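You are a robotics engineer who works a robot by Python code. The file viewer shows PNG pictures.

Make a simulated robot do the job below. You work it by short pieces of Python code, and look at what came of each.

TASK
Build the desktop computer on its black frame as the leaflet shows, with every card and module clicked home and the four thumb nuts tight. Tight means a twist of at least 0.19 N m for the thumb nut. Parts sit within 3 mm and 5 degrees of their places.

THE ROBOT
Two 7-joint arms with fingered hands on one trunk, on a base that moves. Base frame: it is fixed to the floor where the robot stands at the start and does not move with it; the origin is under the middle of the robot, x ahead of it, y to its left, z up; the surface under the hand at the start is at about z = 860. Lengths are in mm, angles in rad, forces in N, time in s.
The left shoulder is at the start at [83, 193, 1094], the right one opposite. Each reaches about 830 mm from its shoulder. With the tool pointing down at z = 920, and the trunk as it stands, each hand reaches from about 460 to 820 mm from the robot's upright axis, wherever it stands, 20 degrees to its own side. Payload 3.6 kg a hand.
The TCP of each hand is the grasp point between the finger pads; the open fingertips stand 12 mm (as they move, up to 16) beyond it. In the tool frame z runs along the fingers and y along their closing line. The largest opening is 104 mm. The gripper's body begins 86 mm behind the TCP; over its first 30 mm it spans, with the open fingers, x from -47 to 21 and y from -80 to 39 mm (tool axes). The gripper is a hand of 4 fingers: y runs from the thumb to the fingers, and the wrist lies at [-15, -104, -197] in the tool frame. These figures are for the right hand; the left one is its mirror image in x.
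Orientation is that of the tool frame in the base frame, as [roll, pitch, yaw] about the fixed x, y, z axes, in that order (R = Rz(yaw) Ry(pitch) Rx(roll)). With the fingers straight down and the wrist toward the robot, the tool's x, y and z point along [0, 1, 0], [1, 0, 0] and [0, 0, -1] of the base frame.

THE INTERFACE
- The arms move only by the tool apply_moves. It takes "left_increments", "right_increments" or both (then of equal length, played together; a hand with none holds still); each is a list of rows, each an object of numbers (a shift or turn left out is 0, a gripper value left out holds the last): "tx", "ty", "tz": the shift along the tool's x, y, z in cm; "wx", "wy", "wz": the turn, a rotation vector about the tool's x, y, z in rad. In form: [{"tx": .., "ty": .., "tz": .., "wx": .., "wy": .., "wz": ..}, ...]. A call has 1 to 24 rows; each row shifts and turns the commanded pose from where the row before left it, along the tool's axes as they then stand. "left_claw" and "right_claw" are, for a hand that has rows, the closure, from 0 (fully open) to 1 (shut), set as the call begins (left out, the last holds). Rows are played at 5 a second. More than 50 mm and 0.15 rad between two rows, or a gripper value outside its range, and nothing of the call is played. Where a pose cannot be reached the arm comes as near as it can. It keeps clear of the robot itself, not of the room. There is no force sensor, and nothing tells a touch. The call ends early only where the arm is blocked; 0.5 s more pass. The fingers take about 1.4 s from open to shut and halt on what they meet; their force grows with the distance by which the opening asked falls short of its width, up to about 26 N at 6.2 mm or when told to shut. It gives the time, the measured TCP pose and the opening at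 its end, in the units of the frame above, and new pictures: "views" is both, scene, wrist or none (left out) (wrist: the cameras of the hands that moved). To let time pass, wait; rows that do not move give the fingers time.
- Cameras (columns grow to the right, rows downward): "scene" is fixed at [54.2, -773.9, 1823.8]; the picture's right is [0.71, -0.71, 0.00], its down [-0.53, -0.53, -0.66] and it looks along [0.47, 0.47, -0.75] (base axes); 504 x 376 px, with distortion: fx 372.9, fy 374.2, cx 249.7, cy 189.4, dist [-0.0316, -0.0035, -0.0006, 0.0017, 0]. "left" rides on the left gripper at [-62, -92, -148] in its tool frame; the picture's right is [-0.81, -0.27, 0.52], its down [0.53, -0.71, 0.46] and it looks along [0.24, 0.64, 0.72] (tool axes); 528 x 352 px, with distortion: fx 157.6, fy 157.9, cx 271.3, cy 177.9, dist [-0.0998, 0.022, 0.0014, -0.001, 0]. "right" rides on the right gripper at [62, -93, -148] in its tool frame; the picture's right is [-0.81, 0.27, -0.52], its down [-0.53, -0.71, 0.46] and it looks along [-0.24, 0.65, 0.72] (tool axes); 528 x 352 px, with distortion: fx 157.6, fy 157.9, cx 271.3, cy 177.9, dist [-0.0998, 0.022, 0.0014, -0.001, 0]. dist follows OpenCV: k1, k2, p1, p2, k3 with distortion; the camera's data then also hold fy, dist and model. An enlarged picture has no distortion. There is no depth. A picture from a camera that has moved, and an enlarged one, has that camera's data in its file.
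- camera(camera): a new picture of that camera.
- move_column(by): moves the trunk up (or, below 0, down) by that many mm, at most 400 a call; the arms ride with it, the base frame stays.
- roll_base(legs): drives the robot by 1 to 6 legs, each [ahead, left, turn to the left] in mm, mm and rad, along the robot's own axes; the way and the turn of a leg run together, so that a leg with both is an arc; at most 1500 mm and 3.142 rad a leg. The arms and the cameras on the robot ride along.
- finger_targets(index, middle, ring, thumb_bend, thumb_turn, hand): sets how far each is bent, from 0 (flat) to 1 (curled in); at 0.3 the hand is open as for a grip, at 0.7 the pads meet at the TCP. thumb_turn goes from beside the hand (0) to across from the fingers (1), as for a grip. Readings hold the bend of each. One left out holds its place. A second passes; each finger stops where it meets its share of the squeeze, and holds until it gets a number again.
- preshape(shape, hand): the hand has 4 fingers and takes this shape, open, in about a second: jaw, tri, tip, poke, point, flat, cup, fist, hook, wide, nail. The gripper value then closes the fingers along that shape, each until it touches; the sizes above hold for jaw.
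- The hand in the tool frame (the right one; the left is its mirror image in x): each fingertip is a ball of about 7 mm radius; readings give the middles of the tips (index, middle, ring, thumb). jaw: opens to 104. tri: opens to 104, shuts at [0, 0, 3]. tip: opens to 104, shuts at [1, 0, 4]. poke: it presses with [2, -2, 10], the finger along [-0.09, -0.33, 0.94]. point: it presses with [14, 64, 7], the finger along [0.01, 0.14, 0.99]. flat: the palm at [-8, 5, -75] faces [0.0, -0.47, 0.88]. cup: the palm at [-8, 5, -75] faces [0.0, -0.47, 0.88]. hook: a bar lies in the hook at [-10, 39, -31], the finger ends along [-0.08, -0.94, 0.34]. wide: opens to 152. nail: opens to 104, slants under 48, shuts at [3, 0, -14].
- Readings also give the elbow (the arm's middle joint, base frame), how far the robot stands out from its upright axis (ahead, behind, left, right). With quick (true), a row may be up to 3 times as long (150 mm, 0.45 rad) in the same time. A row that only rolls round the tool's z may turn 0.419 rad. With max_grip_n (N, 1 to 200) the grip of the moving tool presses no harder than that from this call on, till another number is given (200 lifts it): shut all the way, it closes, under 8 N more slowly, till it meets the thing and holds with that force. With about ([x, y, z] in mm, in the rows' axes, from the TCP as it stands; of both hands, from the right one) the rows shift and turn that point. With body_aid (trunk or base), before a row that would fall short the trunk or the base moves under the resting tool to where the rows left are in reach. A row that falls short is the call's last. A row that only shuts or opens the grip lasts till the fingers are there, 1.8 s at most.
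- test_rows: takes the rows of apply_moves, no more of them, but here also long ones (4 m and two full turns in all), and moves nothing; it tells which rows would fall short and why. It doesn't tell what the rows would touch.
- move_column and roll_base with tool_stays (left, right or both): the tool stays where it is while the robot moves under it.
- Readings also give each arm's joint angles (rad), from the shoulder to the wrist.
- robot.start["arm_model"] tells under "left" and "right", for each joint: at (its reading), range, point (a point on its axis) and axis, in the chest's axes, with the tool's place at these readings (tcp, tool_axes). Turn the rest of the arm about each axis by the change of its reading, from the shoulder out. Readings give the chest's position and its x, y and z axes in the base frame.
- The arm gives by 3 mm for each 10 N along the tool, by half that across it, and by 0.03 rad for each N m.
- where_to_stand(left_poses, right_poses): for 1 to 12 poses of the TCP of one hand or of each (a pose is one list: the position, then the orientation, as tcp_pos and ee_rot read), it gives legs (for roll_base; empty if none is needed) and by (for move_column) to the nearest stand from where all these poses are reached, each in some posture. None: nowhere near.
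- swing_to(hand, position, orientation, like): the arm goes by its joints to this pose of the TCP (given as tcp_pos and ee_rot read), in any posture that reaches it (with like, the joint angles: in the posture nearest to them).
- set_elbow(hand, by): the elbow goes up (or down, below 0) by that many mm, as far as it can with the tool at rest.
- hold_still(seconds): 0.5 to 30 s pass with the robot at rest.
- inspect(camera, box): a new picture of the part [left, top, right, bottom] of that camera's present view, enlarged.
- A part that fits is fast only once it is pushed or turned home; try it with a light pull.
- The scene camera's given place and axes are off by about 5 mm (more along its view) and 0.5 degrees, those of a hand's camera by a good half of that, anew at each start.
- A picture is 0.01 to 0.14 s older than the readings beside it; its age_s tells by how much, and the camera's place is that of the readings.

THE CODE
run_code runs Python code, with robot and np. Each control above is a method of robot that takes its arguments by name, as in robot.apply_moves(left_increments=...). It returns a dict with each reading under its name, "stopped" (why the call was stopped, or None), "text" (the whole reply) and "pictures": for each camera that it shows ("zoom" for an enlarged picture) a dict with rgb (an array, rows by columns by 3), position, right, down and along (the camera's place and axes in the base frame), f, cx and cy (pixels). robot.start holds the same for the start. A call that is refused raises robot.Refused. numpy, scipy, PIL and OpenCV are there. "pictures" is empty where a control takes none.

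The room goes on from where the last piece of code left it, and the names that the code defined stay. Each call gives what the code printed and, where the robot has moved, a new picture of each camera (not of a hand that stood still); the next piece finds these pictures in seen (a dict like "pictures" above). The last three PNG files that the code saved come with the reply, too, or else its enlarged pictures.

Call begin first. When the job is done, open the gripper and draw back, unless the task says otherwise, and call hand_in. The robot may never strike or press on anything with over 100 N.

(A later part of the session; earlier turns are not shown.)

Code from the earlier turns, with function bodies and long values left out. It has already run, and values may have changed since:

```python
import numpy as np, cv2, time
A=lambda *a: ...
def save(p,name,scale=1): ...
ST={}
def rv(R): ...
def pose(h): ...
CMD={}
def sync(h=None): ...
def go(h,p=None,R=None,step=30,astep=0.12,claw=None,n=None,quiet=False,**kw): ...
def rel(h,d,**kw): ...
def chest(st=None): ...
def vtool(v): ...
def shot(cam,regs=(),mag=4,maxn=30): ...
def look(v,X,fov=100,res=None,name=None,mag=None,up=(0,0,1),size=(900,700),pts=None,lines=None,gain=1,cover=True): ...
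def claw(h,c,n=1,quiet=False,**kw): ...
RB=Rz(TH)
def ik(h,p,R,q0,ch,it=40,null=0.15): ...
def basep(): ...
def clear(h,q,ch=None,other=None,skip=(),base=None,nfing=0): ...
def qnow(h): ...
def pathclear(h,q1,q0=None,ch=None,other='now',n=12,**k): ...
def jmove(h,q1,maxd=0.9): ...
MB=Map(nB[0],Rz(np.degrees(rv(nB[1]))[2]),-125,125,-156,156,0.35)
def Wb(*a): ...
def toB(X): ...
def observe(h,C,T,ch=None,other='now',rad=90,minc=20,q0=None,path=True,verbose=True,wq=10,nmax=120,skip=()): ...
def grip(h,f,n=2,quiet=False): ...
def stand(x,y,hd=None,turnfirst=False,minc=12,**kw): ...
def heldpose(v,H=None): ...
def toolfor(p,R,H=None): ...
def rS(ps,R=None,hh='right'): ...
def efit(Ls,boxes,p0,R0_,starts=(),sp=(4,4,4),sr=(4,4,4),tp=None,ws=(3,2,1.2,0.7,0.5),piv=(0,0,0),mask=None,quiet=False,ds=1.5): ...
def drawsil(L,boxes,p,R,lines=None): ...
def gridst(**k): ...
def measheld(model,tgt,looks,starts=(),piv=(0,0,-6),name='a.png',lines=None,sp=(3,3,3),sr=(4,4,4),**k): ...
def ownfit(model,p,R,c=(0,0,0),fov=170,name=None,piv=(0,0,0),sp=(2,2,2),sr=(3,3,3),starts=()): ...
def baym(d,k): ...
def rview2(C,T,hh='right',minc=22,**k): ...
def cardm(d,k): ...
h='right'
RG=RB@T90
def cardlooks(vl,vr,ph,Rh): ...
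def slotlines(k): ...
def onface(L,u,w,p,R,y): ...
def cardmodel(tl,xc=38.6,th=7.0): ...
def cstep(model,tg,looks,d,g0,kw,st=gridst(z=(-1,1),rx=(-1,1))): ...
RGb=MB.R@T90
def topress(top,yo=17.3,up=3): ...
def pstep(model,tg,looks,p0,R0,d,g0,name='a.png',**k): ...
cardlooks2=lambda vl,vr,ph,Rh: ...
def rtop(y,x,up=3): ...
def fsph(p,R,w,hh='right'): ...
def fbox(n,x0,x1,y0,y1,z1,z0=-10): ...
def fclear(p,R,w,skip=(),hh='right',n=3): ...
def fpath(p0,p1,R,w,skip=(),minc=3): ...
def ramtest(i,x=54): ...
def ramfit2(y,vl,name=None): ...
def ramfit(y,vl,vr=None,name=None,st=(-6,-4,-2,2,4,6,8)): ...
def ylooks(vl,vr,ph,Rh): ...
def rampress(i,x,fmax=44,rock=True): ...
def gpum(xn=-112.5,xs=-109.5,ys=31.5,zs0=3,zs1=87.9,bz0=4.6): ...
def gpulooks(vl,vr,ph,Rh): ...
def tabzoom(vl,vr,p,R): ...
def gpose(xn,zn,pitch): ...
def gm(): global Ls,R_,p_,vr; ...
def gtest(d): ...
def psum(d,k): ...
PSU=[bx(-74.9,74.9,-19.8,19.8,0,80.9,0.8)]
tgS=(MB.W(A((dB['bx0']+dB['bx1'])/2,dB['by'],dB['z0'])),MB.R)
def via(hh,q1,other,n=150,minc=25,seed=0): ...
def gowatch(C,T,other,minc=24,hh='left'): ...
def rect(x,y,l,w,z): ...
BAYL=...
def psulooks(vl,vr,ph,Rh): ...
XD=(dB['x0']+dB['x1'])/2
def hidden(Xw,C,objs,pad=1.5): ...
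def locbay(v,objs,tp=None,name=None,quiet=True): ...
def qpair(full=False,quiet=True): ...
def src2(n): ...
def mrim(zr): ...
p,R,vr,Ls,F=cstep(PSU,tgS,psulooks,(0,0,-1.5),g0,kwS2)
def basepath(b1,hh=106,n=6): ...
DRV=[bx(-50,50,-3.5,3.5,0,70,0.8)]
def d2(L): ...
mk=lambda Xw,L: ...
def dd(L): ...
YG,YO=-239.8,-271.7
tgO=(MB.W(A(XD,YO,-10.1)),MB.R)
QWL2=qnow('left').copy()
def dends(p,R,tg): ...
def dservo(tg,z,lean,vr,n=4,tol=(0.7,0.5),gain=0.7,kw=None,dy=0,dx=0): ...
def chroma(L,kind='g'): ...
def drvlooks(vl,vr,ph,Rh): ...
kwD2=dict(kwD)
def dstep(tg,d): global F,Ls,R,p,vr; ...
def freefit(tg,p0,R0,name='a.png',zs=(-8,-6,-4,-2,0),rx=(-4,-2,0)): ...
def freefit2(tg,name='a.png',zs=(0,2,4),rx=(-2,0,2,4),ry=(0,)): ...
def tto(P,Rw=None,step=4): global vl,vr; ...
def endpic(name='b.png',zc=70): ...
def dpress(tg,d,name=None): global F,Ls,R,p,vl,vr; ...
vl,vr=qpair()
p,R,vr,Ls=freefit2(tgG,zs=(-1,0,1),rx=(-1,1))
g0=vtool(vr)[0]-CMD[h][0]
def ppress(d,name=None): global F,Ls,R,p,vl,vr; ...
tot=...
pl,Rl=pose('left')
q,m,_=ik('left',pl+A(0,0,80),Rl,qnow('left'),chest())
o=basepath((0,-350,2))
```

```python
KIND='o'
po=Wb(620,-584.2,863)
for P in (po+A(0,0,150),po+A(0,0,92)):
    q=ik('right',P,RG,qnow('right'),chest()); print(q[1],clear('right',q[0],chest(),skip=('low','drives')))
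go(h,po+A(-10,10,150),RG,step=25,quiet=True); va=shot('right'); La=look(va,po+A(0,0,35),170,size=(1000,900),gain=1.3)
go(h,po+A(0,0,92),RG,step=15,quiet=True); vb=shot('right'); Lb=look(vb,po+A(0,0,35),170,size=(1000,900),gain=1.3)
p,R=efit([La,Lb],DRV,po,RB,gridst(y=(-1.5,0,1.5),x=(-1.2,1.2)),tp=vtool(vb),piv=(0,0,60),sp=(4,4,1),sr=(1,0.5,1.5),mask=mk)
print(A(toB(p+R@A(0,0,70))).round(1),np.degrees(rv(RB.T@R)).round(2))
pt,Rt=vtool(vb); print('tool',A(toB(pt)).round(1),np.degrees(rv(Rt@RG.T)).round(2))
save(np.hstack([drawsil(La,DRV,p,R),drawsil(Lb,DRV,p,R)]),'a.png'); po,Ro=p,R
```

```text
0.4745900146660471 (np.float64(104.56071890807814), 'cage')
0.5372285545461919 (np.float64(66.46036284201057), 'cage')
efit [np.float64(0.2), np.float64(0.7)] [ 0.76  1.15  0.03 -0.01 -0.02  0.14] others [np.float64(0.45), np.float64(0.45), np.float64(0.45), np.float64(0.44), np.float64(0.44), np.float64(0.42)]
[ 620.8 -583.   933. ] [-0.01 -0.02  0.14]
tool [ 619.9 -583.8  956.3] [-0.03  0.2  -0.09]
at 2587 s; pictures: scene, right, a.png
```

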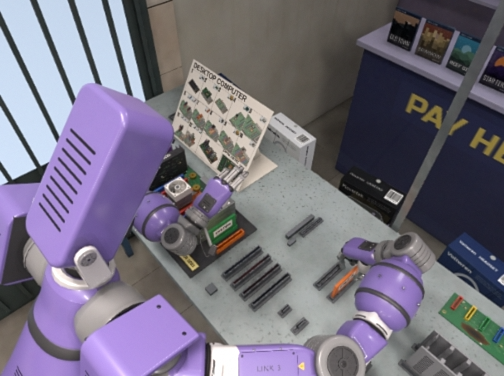

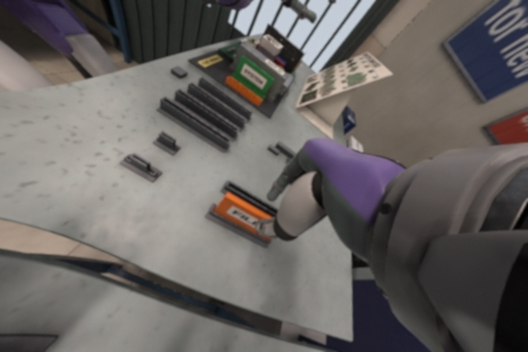

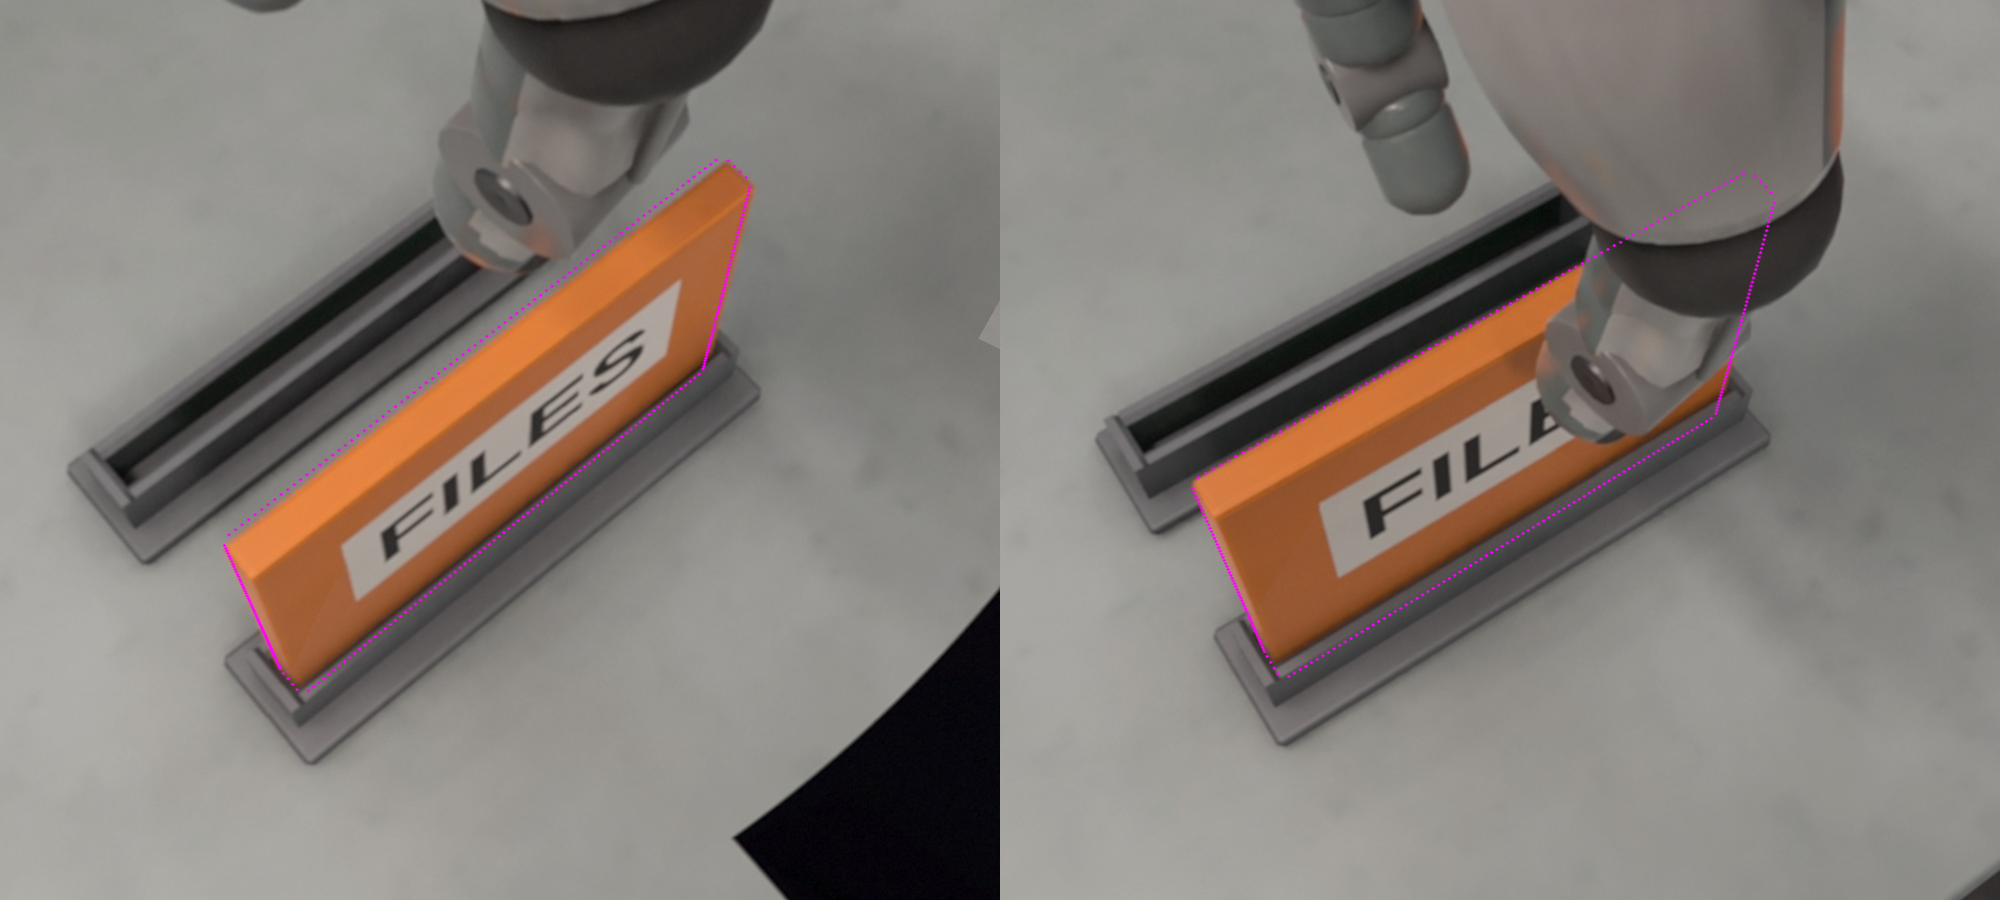

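```python
tgt=Wb(621.4,-583.4,933-8)
go(h,CMD[h][0]+(tgt+A(0,0,6)-pose(h)[0]),None,step=8,quiet=True)
pt=pose(h)[0]; go(h,CMD[h][0]+(tgt-pt),None,step=3,quiet=True); print((RB.T@(pose(h)[0]-tgt)).round(2))
claw(h,0.88,n=2)
grip(h,12,n=3)
p,R,v=ownfit(DRV,po,Ro,c=(0,0,40),fov=150,name='a.png',piv=(0,0,62),starts=gridst(rx=(-1,1),y=(-1,1)))
rel(h,(0,0,24),step=4,quiet=True); rel(h,(0,0,32),step=8,quiet=True)
v=shot('right'); ph,Rh=heldpose(v)
p,R,v=ownfit(DRV,ph,Rh,c=(0,0,40),fov=150,name='b.png',piv=(0,0,62),starts=gridst(rx=(-3,-1,1,3),ry=(-2,0,2),x=(-1,1)))
```

```text
[-0.57  0.13  1.3 ]
right claw 0.88 w 13.9 [[0.8, 12.1, 3.5], [-8.7, -4.5, -47.0], [-25.1, -7.2, -54.3], [-0.1, -13.4, 1.3]] [0.66, 0.93, 0.95, 0.65, 1.0] 
right claw 1.0 w 3.3 [[0.8, 7.0, 4.4], [-9.7, -2.9, -58.4], [-24.8, -5.1, -65.2], [-0.1, -8.6, 2.5]] [0.69, 1.0, 1.0, 0.68, 1.0] 
t2592 in tool [1.15 1.05 0.66] rot in bench [ 2.25 -0.52 -0.2 ] w 3.3 [[0.8, 7.0, 4.4], [-9.7, -2.9, -58.4], [-0.1, -8.6, 2.5]]
t2595 in tool [1.17 0.42 0.57] rot in bench [-2.46 -0.02  1.59] w 3.3 [[0.8, 7.0, 4.4], [-9.6, -1.5, -59.1], [-0.1, -8.6, 2.5]]
at 2595 s; pictures: scene, right, a.png, b.png
```

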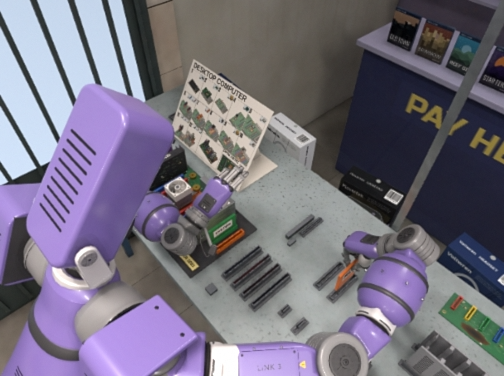

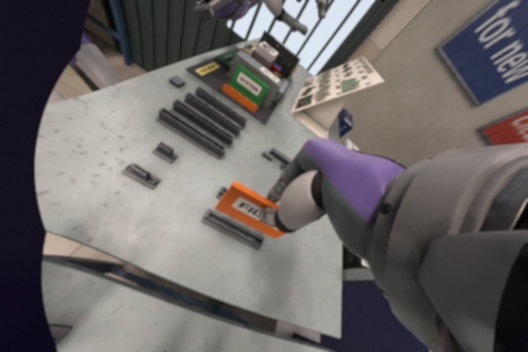

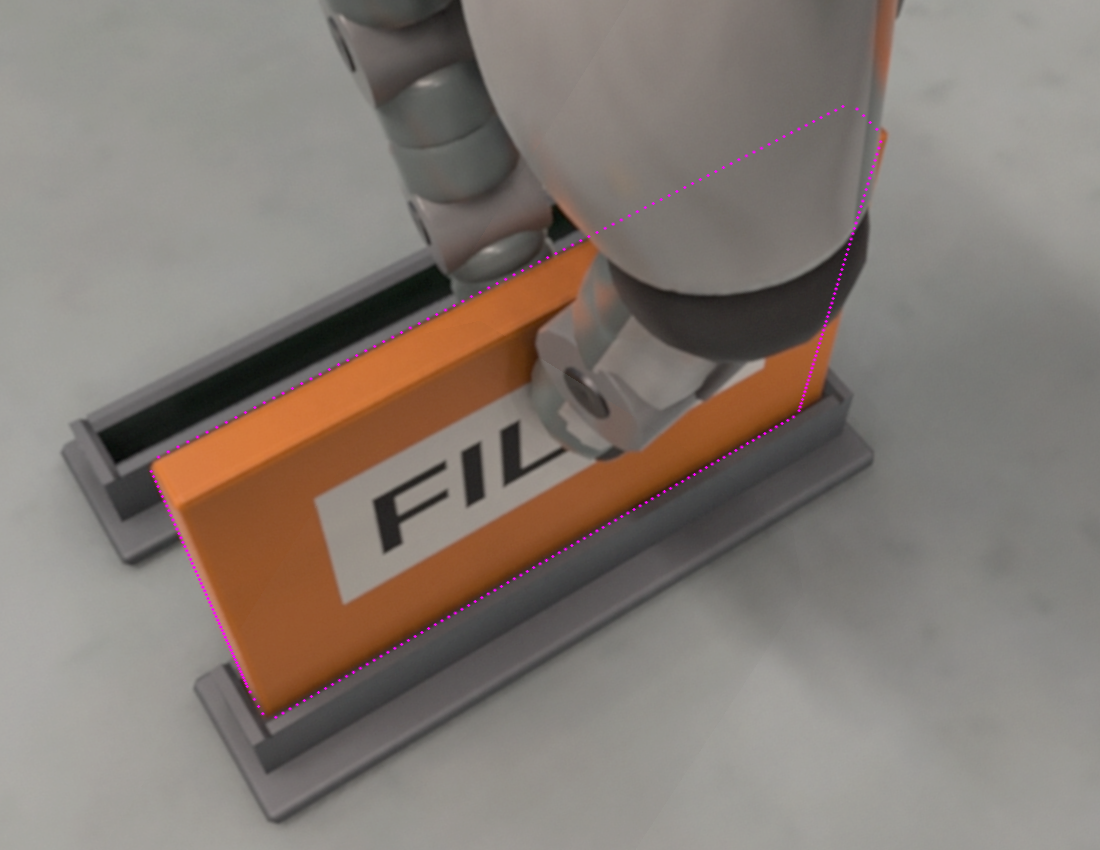

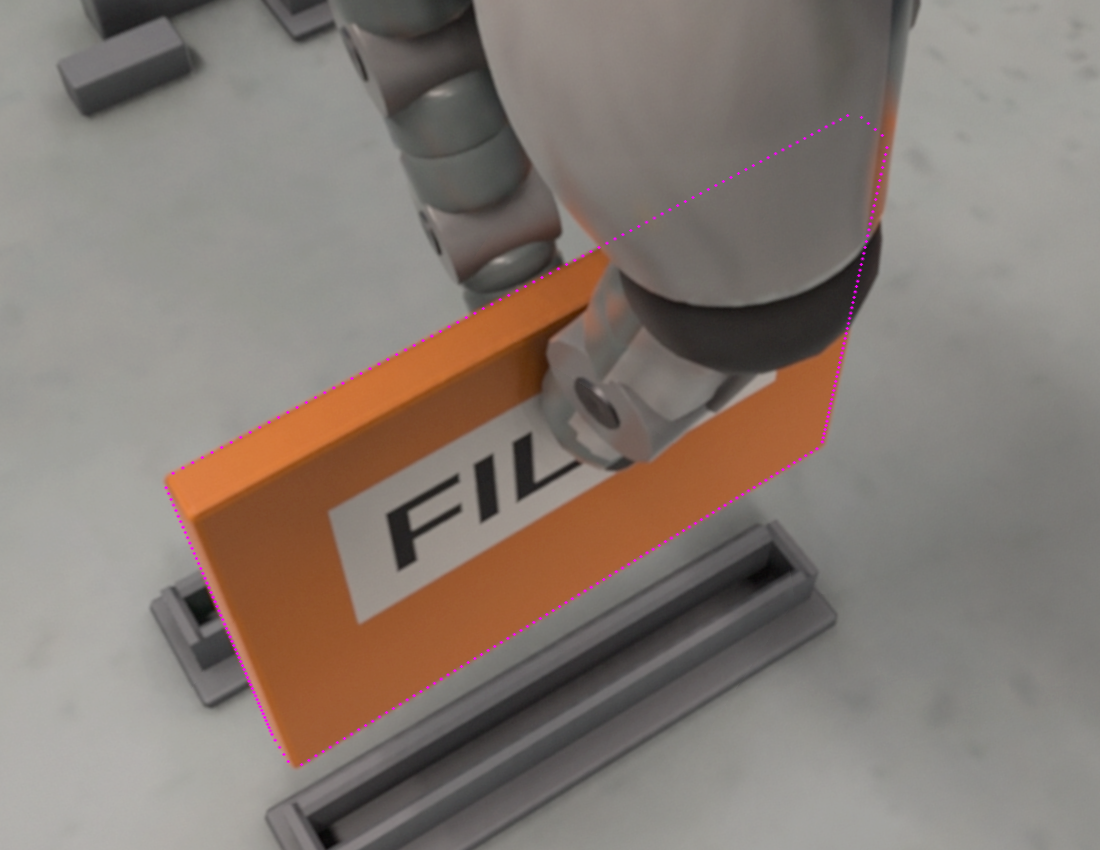

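```python
rel(h,(0,0,32),step=8,quiet=True)
o=basepath((-115,-281,4)); print(o)
if min(min(a[0],b[0]) for a,b in o)>25: stand(-115,-281,4); sync(); print(basep(),pose('right')[0])
HM=DRV
v=shot('right'); ph,Rh=heldpose(v)
p,R,v=ownfit(DRV,ph,Rh,c=(0,0,40),fov=150,name='a.png',piv=(0,0,62),starts=gridst(rx=(-2,0,2),ry=(-2,0,2)))
pT,RT=toolfor(tgO[0]+MB.R@A(0,-10,55),tgO[1])
print((MB.R.T@(pT-MB.p)).round(1),np.degrees(rv(RT@RGb.T)).round(2), fclear(pT,RT,3))
p2,_=toolfor(*tgO)
other=rS([pT,p2,p2+A(0,0,30)],RT)
o=observe('left',MB.W(A(-188,-266,70)),MB.W(A(0,-275,15)),other=other,minc=28,verbose=False,path=False)
for x in o[:3]: print('cam',(MB.R.T@(x[4]-MB.p)).round(),x[1].round(2),x[5])
print(clear('left',QWL2,chest(),other))
```

```text
[[(40, 'gpu'), (70, 'drives')], [(60, 'gpu'), (70, 'drives')], [(79, 'low'), (70, 'drives')], [(90, 'low'), (72, 'drives')], [(105, 'low'), (78, 'drives')], [(112, 'body'), (86, 'drives')]]
base [-115.3   -287.3      4.183] t 2598.1 out [624.0, 260.0, 397.0, 498.0] 
[-115.3   -287.3      4.183] [ 479.7 -534.5 1012.8]
t2598 in tool [1.36 0.54 0.46] rot in bench [-2.92 -0.12  3.46] w 3.3 [[0.8, 7.0, 4.4], [-9.6, -1.5, -59.1], [0.9, -8.6, 1.4]]
[  30.9 -282.2  107.3] [ 2.79 -0.11 -1.18] [(45.3, 'gdrv'), (61.9, 'psu'), (141.1, 'ram3')]
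cam [-188. -266.   70.] [ 1.09  0.57 -1.38  2.1  -1.27 -1.31  1.16] (np.float64(45.3709898816019), 'other')
cam [-188. -266.   70.] [ 1.52  0.5  -1.79  2.13 -0.84 -1.7   0.98] (np.float64(31.377544930558415), 'other')
cam [-188. -266.   70.] [ 1.38  0.41 -1.63  2.11 -0.94 -1.79  0.46] (np.float64(45.572666657937376), 'other')
(np.float64(37.95047682373574), 'psuin')
at 2598 s; pictures: scene, right, left, a.png
```

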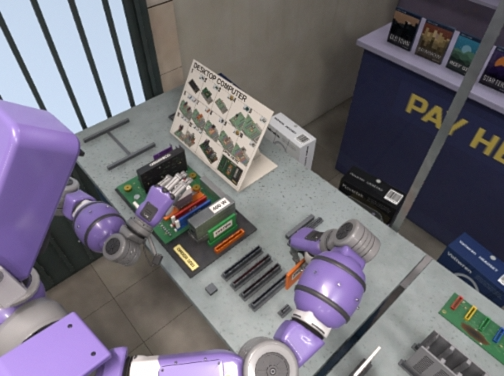

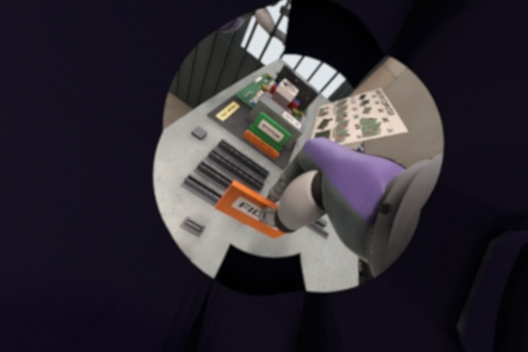

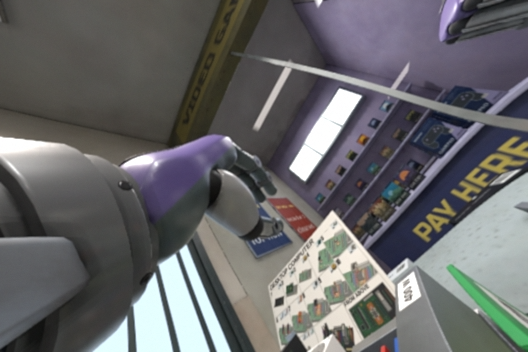

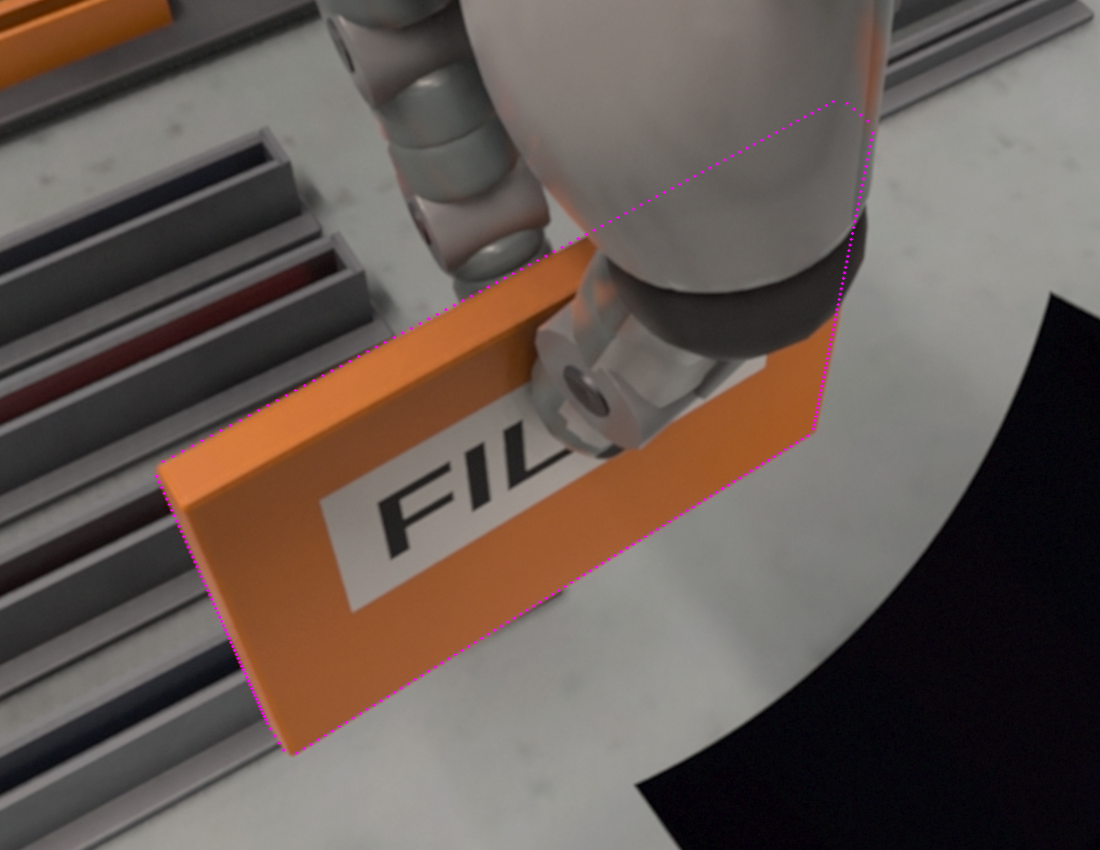

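```python
go(h,A(pT[0],pT[1]-25,CMD[h][0][2]),RT,step=20,quiet=True); go(h,pT,RT,step=12,quiet=True); sync()
Q,c=via('left',o[0][1],rS([CMD[h][0]],CMD[h][1]),minc=35); print(len(Q),c); assert c[0]>25
for q in Q: assert jmove('left',q)
sync()
vl,vr=qpair(quiet=False)
p,R,vr,Ls=measheld(DRV,tgO,drvlooks,gridst(rx=(-2,0,2),y=(-1.5,0,1.5),x=(-1,1)),**kwD2)
```

```text
1 (np.float64(45.01116280208463), 'other')
l t2603 p [ 395.5 -215.6 1037.2] err [ 1.1  0.3 -0. ] [-0.  -0.1  0.1] w 28.3 q [ 1.2   0.58 -1.5   2.1  -1.23 -1.4   1.19] 
efit [np.float64(0.57)] [-0.1   0.1   0.32  0.04  0.01  0.  ] others [np.float64(0.57), np.float64(0.57), np.float64(0.57), np.float64(0.57), np.float64(0.57), np.float64(0.57)]
right cam shift [ 0.1  -0.11 -0.32] [-0.04 -0.01 -0.  ]
efit [np.float64(0.64)] [-0.26  0.54 -0.71  0.    0.09  0.07] others [np.float64(0.63), np.float64(0.63), np.float64(0.63), np.float64(0.61), np.float64(0.6), np.float64(0.17)]
left cam shift [ 0.22 -0.55  0.71] [-0.01 -0.09 -0.07]
efit [np.float64(0.73), np.float64(0.67)] [-0.36 -1.36  1.83 -0.28  0.26  0.03] others [np.float64(0.7), np.float64(0.7), np.float64(0.7), np.float64(0.7), np.float64(0.7), np.float64(0.7)]
  off [-2.31 -9.55 55.69] rot [-0.11  0.22 -0.03] give [ 0.3 -0.7 -0.9] w 3.3 t2603
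at 2603 s; pictures: scene, right, left, b.png, c.png, a.png
```

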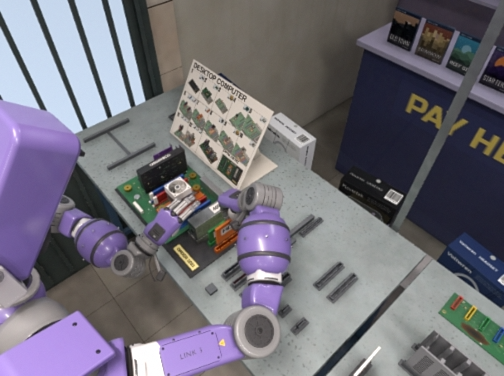

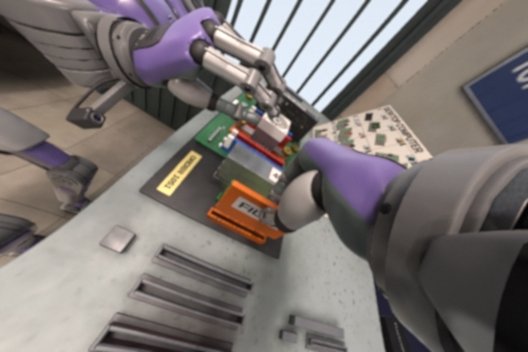

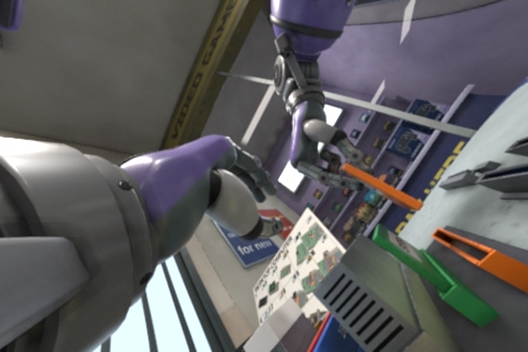

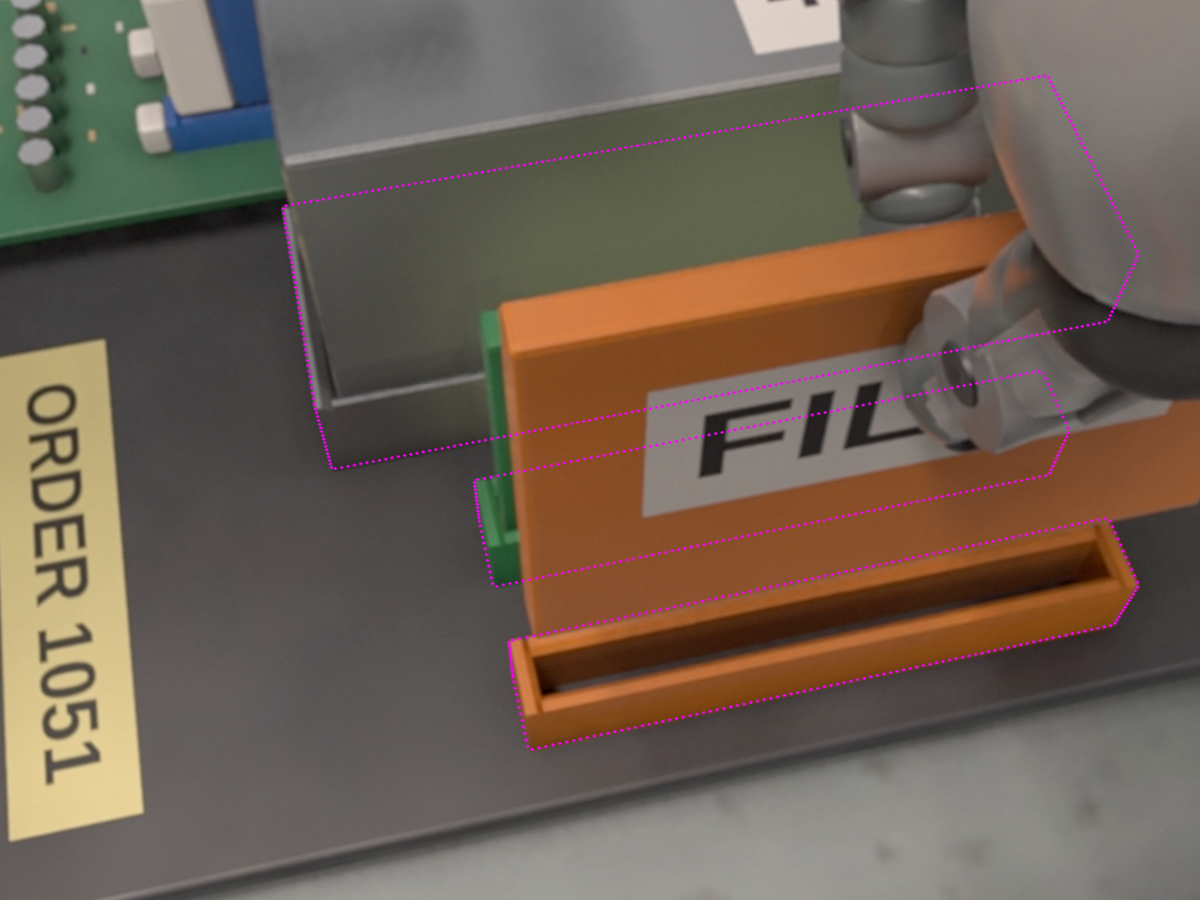

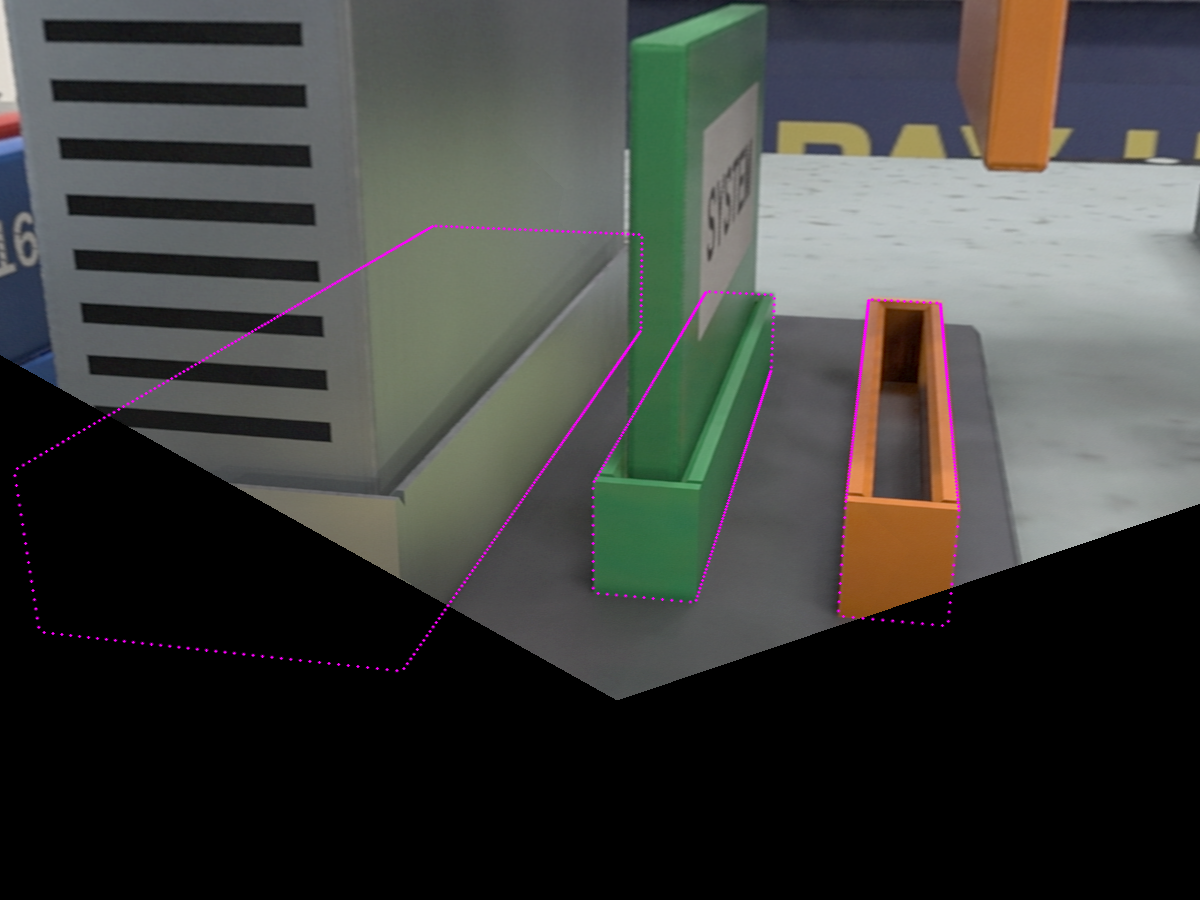

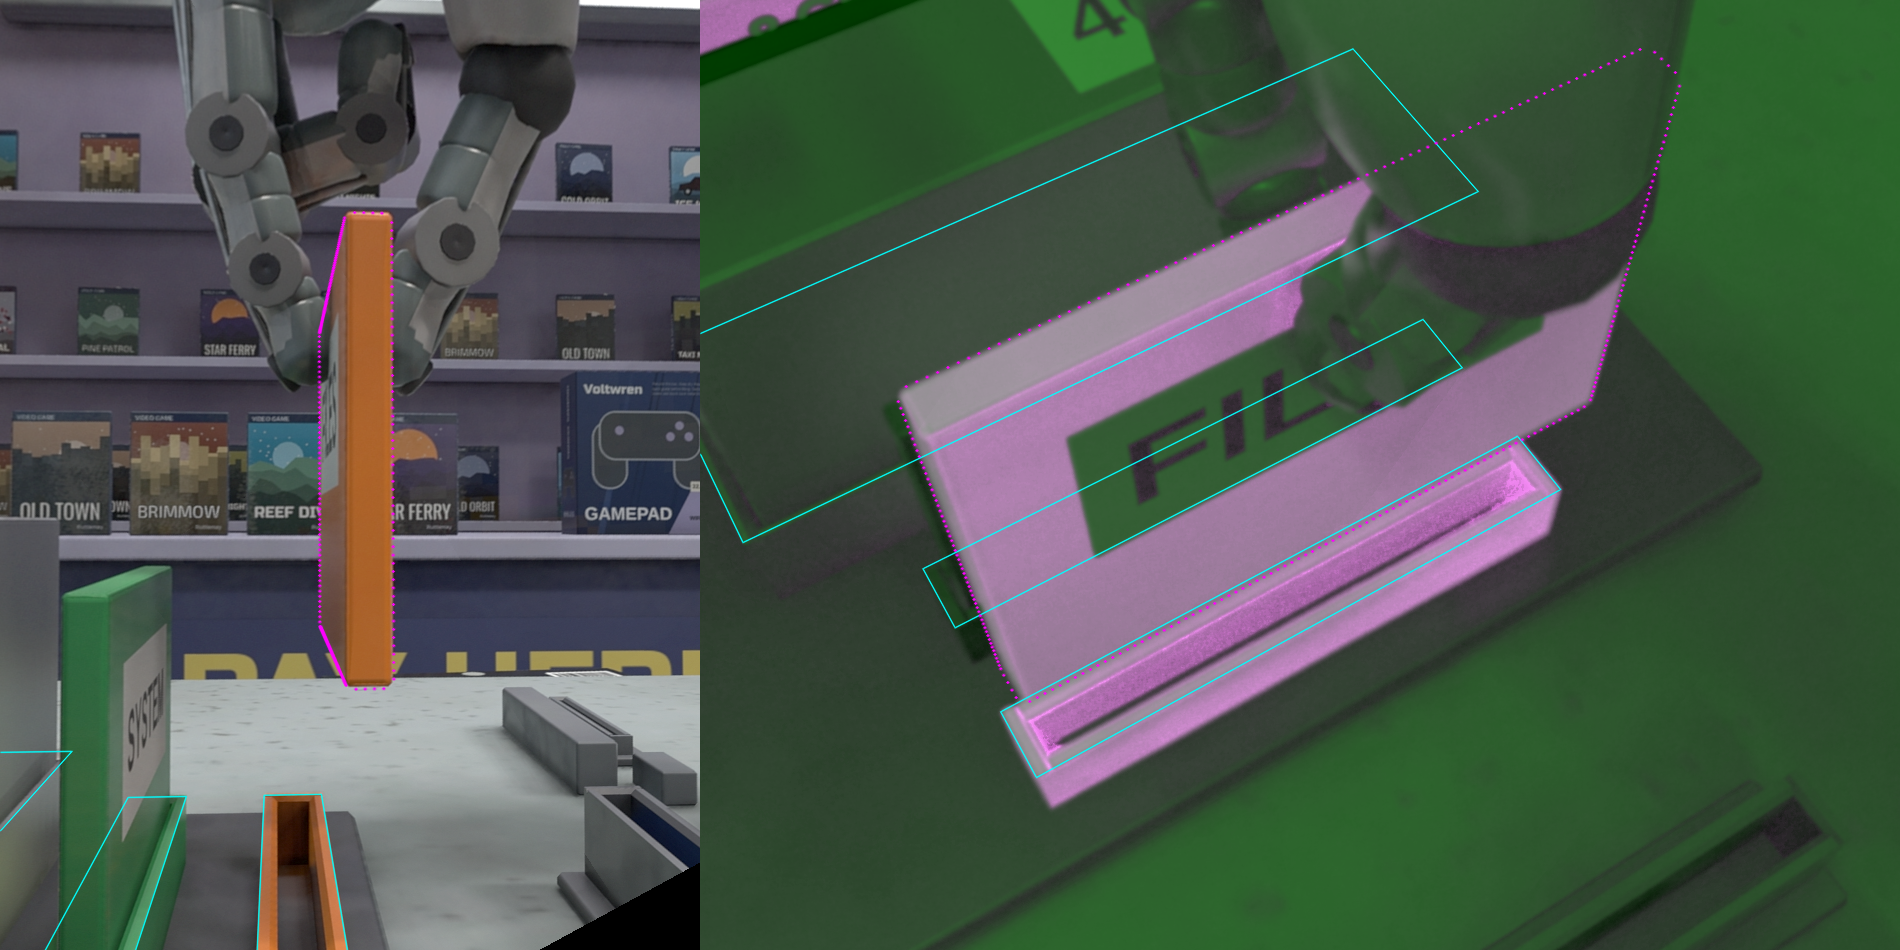

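```python
stD=gridst(x=(-1,1),rx=(-0.7,0.7),y=(-0.6,0.6))
ok,vr=dservo(tgO,30,0,vr,n=1,tol=(1.5,1.5),kw=kwD2)
ok,vr=dservo(tgO,19,0,vr,n=4,kw=kwD2,dx=0.1,dy=0.2,tol=(0.8,0.7)); print(ok)
```

```text
off [-0.22 -1.6  30.86] rot [-0.54  0.18  0.1 ] give [ 0.23 -2.1  -0.22] w 3.3 t2604
   ends [[-0.18, -1.67, 30.99], [-0.26, -1.53, 30.73]]
  off [ 0.86 -0.04 18.97] rot [ 0.08 -0.13 -0.06] give [ 0.93 -1.95  0.03] w 3.3 t2605
   ends [[0.91, 0.04, 18.83], [0.81, -0.12, 19.11]]
  off [ 0.03  0.7  18.82] rot [0.2  0.04 0.1 ] give [ 0.66 -1.72 -0.04] w 3.3 t2606
   ends [[0.09, 0.64, 18.82], [-0.03, 0.76, 18.82]]
True
at 2606 s; pictures: scene, right, a.png
```

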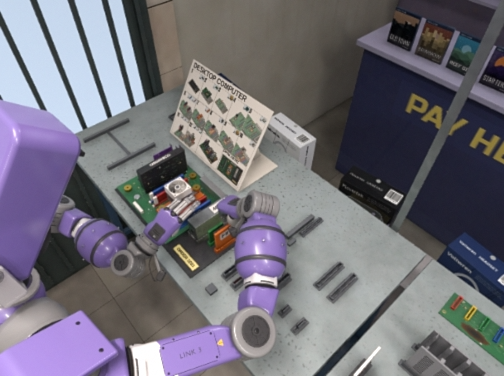

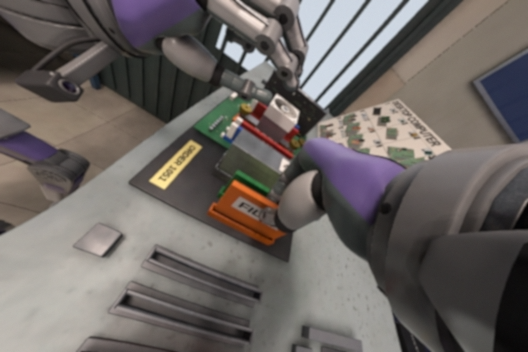

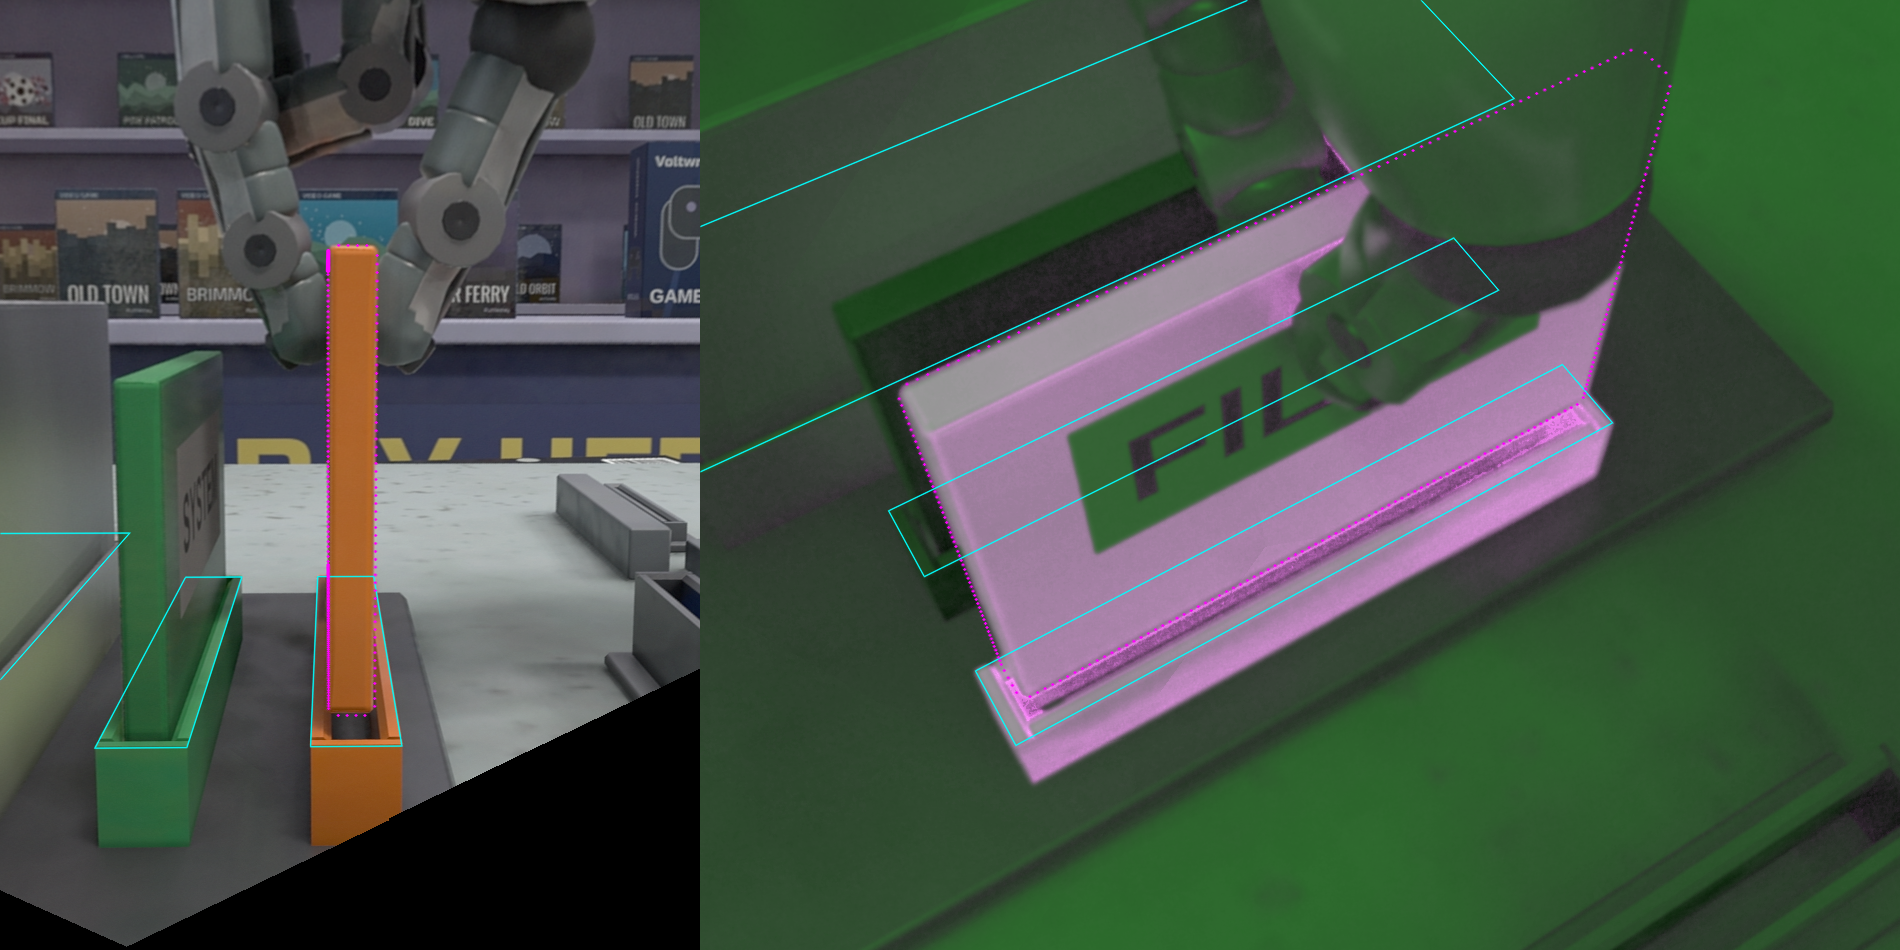

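```python
g0=vtool(vr)[0]-CMD[h][0]
e=dstep(tgO,(0,-0.5,-3))
for i in range(5):
    if F>5 or abs(e[0,2]-e[1,2])>2.5: break
    e=dstep(tgO,(-0.4*e[:,0].mean(),-0.4*(e[:,1].mean()-0.15),-3))
```

```text
off [ 1.06  0.15 16.13] rot [ 0.8  -0.21 -0.31] give [ 1.54 -2.1  -0.19] w 3.3 t2606
    F [ 2.9 -1.3 -0.5] grip z 60.3 [[0.8, 7.0, 4.4], [-9.6, -1.5, -59.1], [0.9, -8.6, 1.4]]
    ends [[1.13, 0.45, 15.92], [0.99, -0.15, 16.35]]
  off [-0.17  0.55 12.73] rot [ 0.57  0.05 -0.18] give [ 1.03 -1.27 -0.8 ] w 3.3 t2607
    F [ 1.2  1.5 -2.5] grip z 60.1 [[0.8, 7.0, 4.4], [-9.6, -1.5, -59.1], [0.9, -8.6, 1.4]]
    ends [[-0.09, 0.74, 12.73], [-0.25, 0.35, 12.73]]
  off [-0.04  0.55 10.26] rot [ 0.53  0.04 -0.17] give [ 1.06 -1.23 -0.1 ] w 3.3 t2608
    F [ 1.3  1.6 -0.2] grip z 60.3 [[0.8, 7.0, 4.4], [-9.6, -1.5, -59.1], [0.9, -8.6, 1.4]]
    ends [[0.05, 0.74, 10.25], [-0.13, 0.36, 10.27]]
  off [-0.34  0.32  8.06] rot [ 0.89 -0.26 -0.25] give [ 0.44 -1.57  0.64] w 3.3 t2608
    F [-0.7  0.5  2.3] grip z 60.2 [[0.8, 7.0, 4.4], [-9.6, -1.5, -59.1], [0.9, -8.6, 1.4]]
    ends [[-0.23, 0.59, 7.77], [-0.44, 0.05, 8.34]]
  off [-0.44  0.47  4.83] rot [ 1.07 -0.18 -0.36] give [ 0.63 -1.51  0.46] w 3.3 t2609
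    F [-0.1  0.7  1.7] grip z 60.3 [[0.8, 7.0, 4.4], [-9.6, -1.5, -59.1], [0.9, -8.6, 1.4]]
    ends [[-0.33, 0.84, 4.61], [-0.55, 0.11, 5.04]]
  off [-0.61  0.52  1.7 ] rot [ 1.75 -0.81 -0.37] give [-0.4  -1.97  0.49] w 3.3 t2610
    F [-3.5 -0.8  1.8] grip z 60.5 [[0.8, 7.0, 4.4], [-9.6, -1.5, -59.1], [0.9, -8.6, 1.4]]
    ends [[-0.48, 0.9, 0.92], [-0.74, 0.13, 2.47]]
at 2609 s; pictures: scene, right, a.png
```

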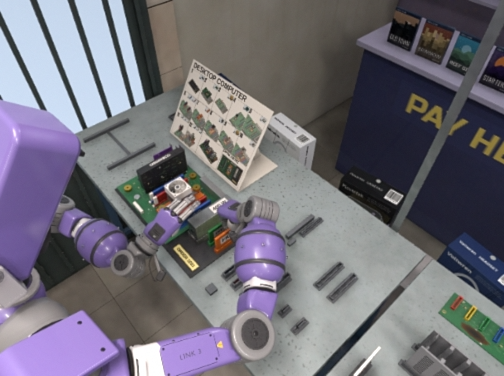

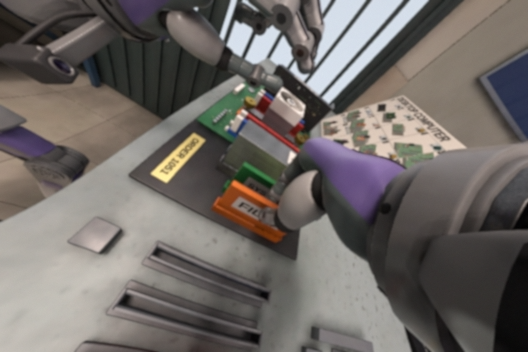

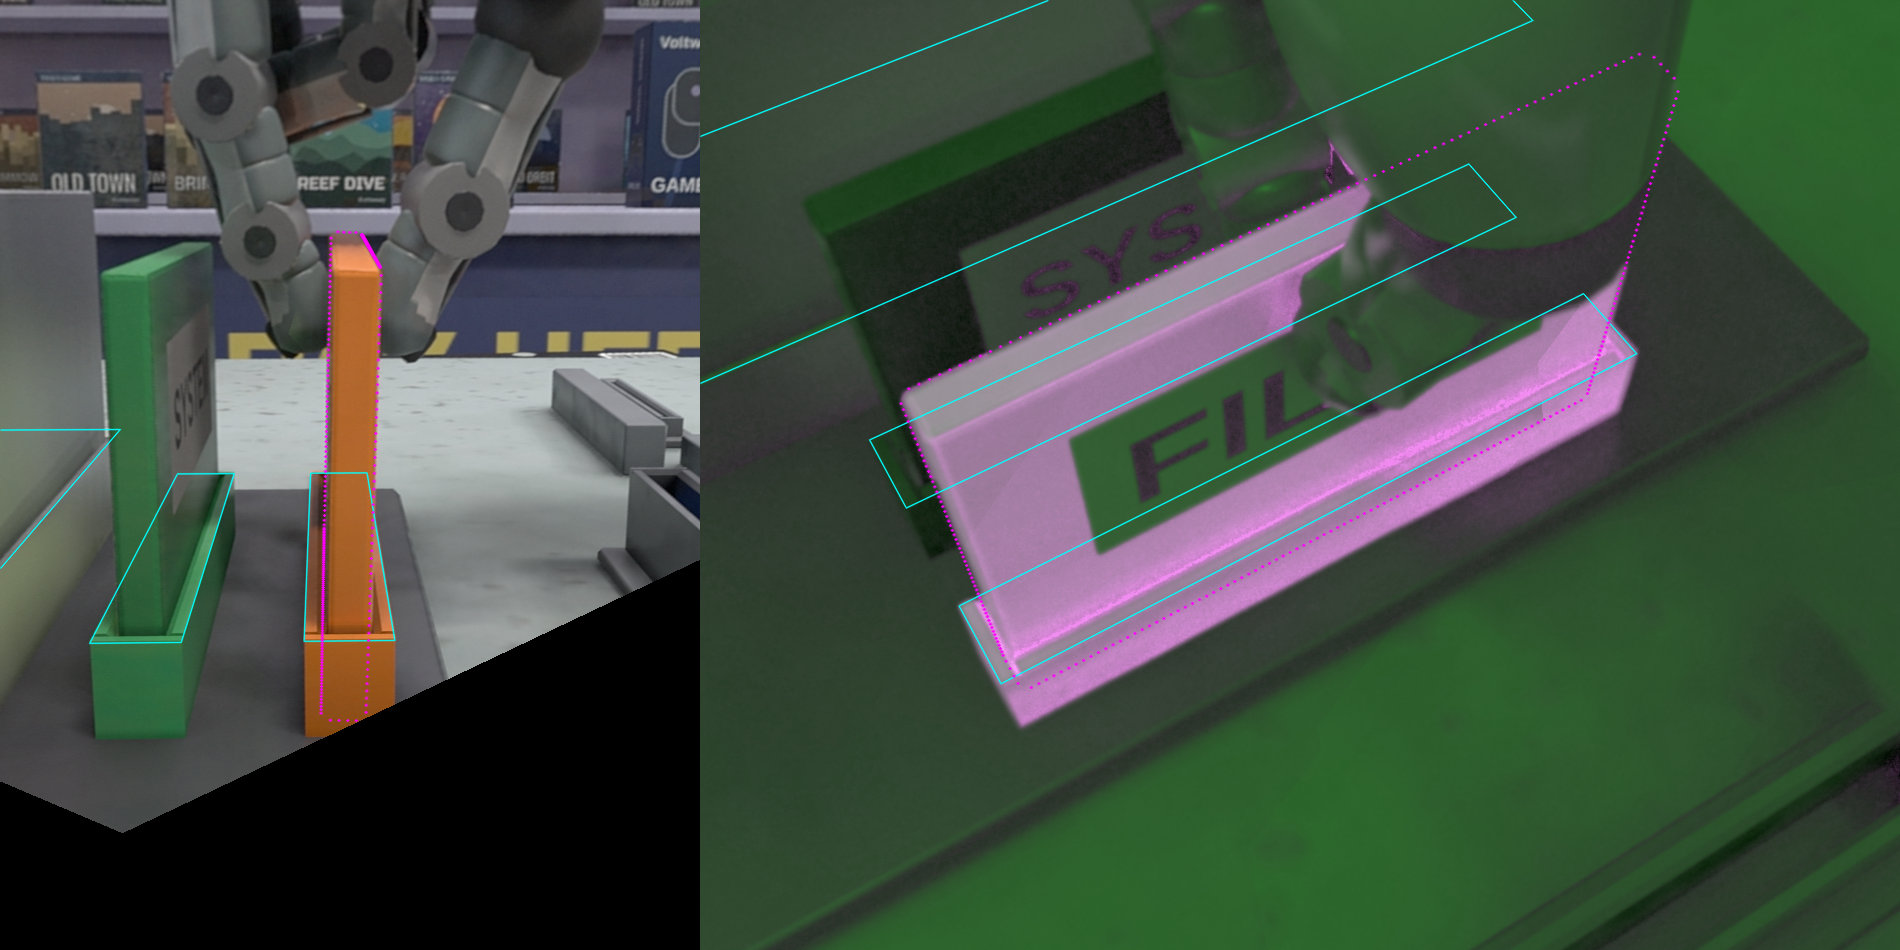

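```python
grip(h,20,n=2)
dpress(tgO,(0.8,1.0,-2))
tot=0
for i in range(7):
    dpress(tgO,(0,-0.35,-2),'a.png'); tot+=2
    if F>27: break
print(tot)
```

```text
right claw 1.0 w 1.7 [[0.8, 7.0, 4.4], [-9.6, -1.5, -59.1], [-24.8, -5.1, -65.2], [0.9, -8.6, 1.4]] [0.69, 1.0, 1.0, 0.68, 1.0] 
off [ 0.14  0.67 -0.19] rot [ 0.47 -0.13 -0.22] F [-2.3  0.3  2.2] tcp [  31.5 -270.6   50.2] w 2.2
off [-0.15  0.63  0.06] rot [ 0.5  -0.1  -0.23] F [-3.   1.4  8.6] tcp [  31.3 -270.7   50.1] w 2.2
off [-0.19  0.61  0.04] rot [ 0.48 -0.11 -0.25] F [-2.8  2.2 14.2] tcp [  31.3 -270.8   49.8] w 2.2
off [-0.23  0.62  0.08] rot [ 0.5   0.   -0.27] F [-2.6  3.5 19.9] tcp [  31.4 -270.7   49.5] w 2.2
off [-0.09  0.58  0.07] rot [ 0.45 -0.19 -0.24] F [-3.1  3.8 26.1] tcp [  31.2 -271.    49.3] w 2.2
off [-0.16  0.58  0.02] rot [ 0.48 -0.15 -0.29] F [-2.8  4.1 32.1] tcp [  31.3 -271.2   49.2] w 2.3
10
at 2613 s; pictures: scene, a.png
```

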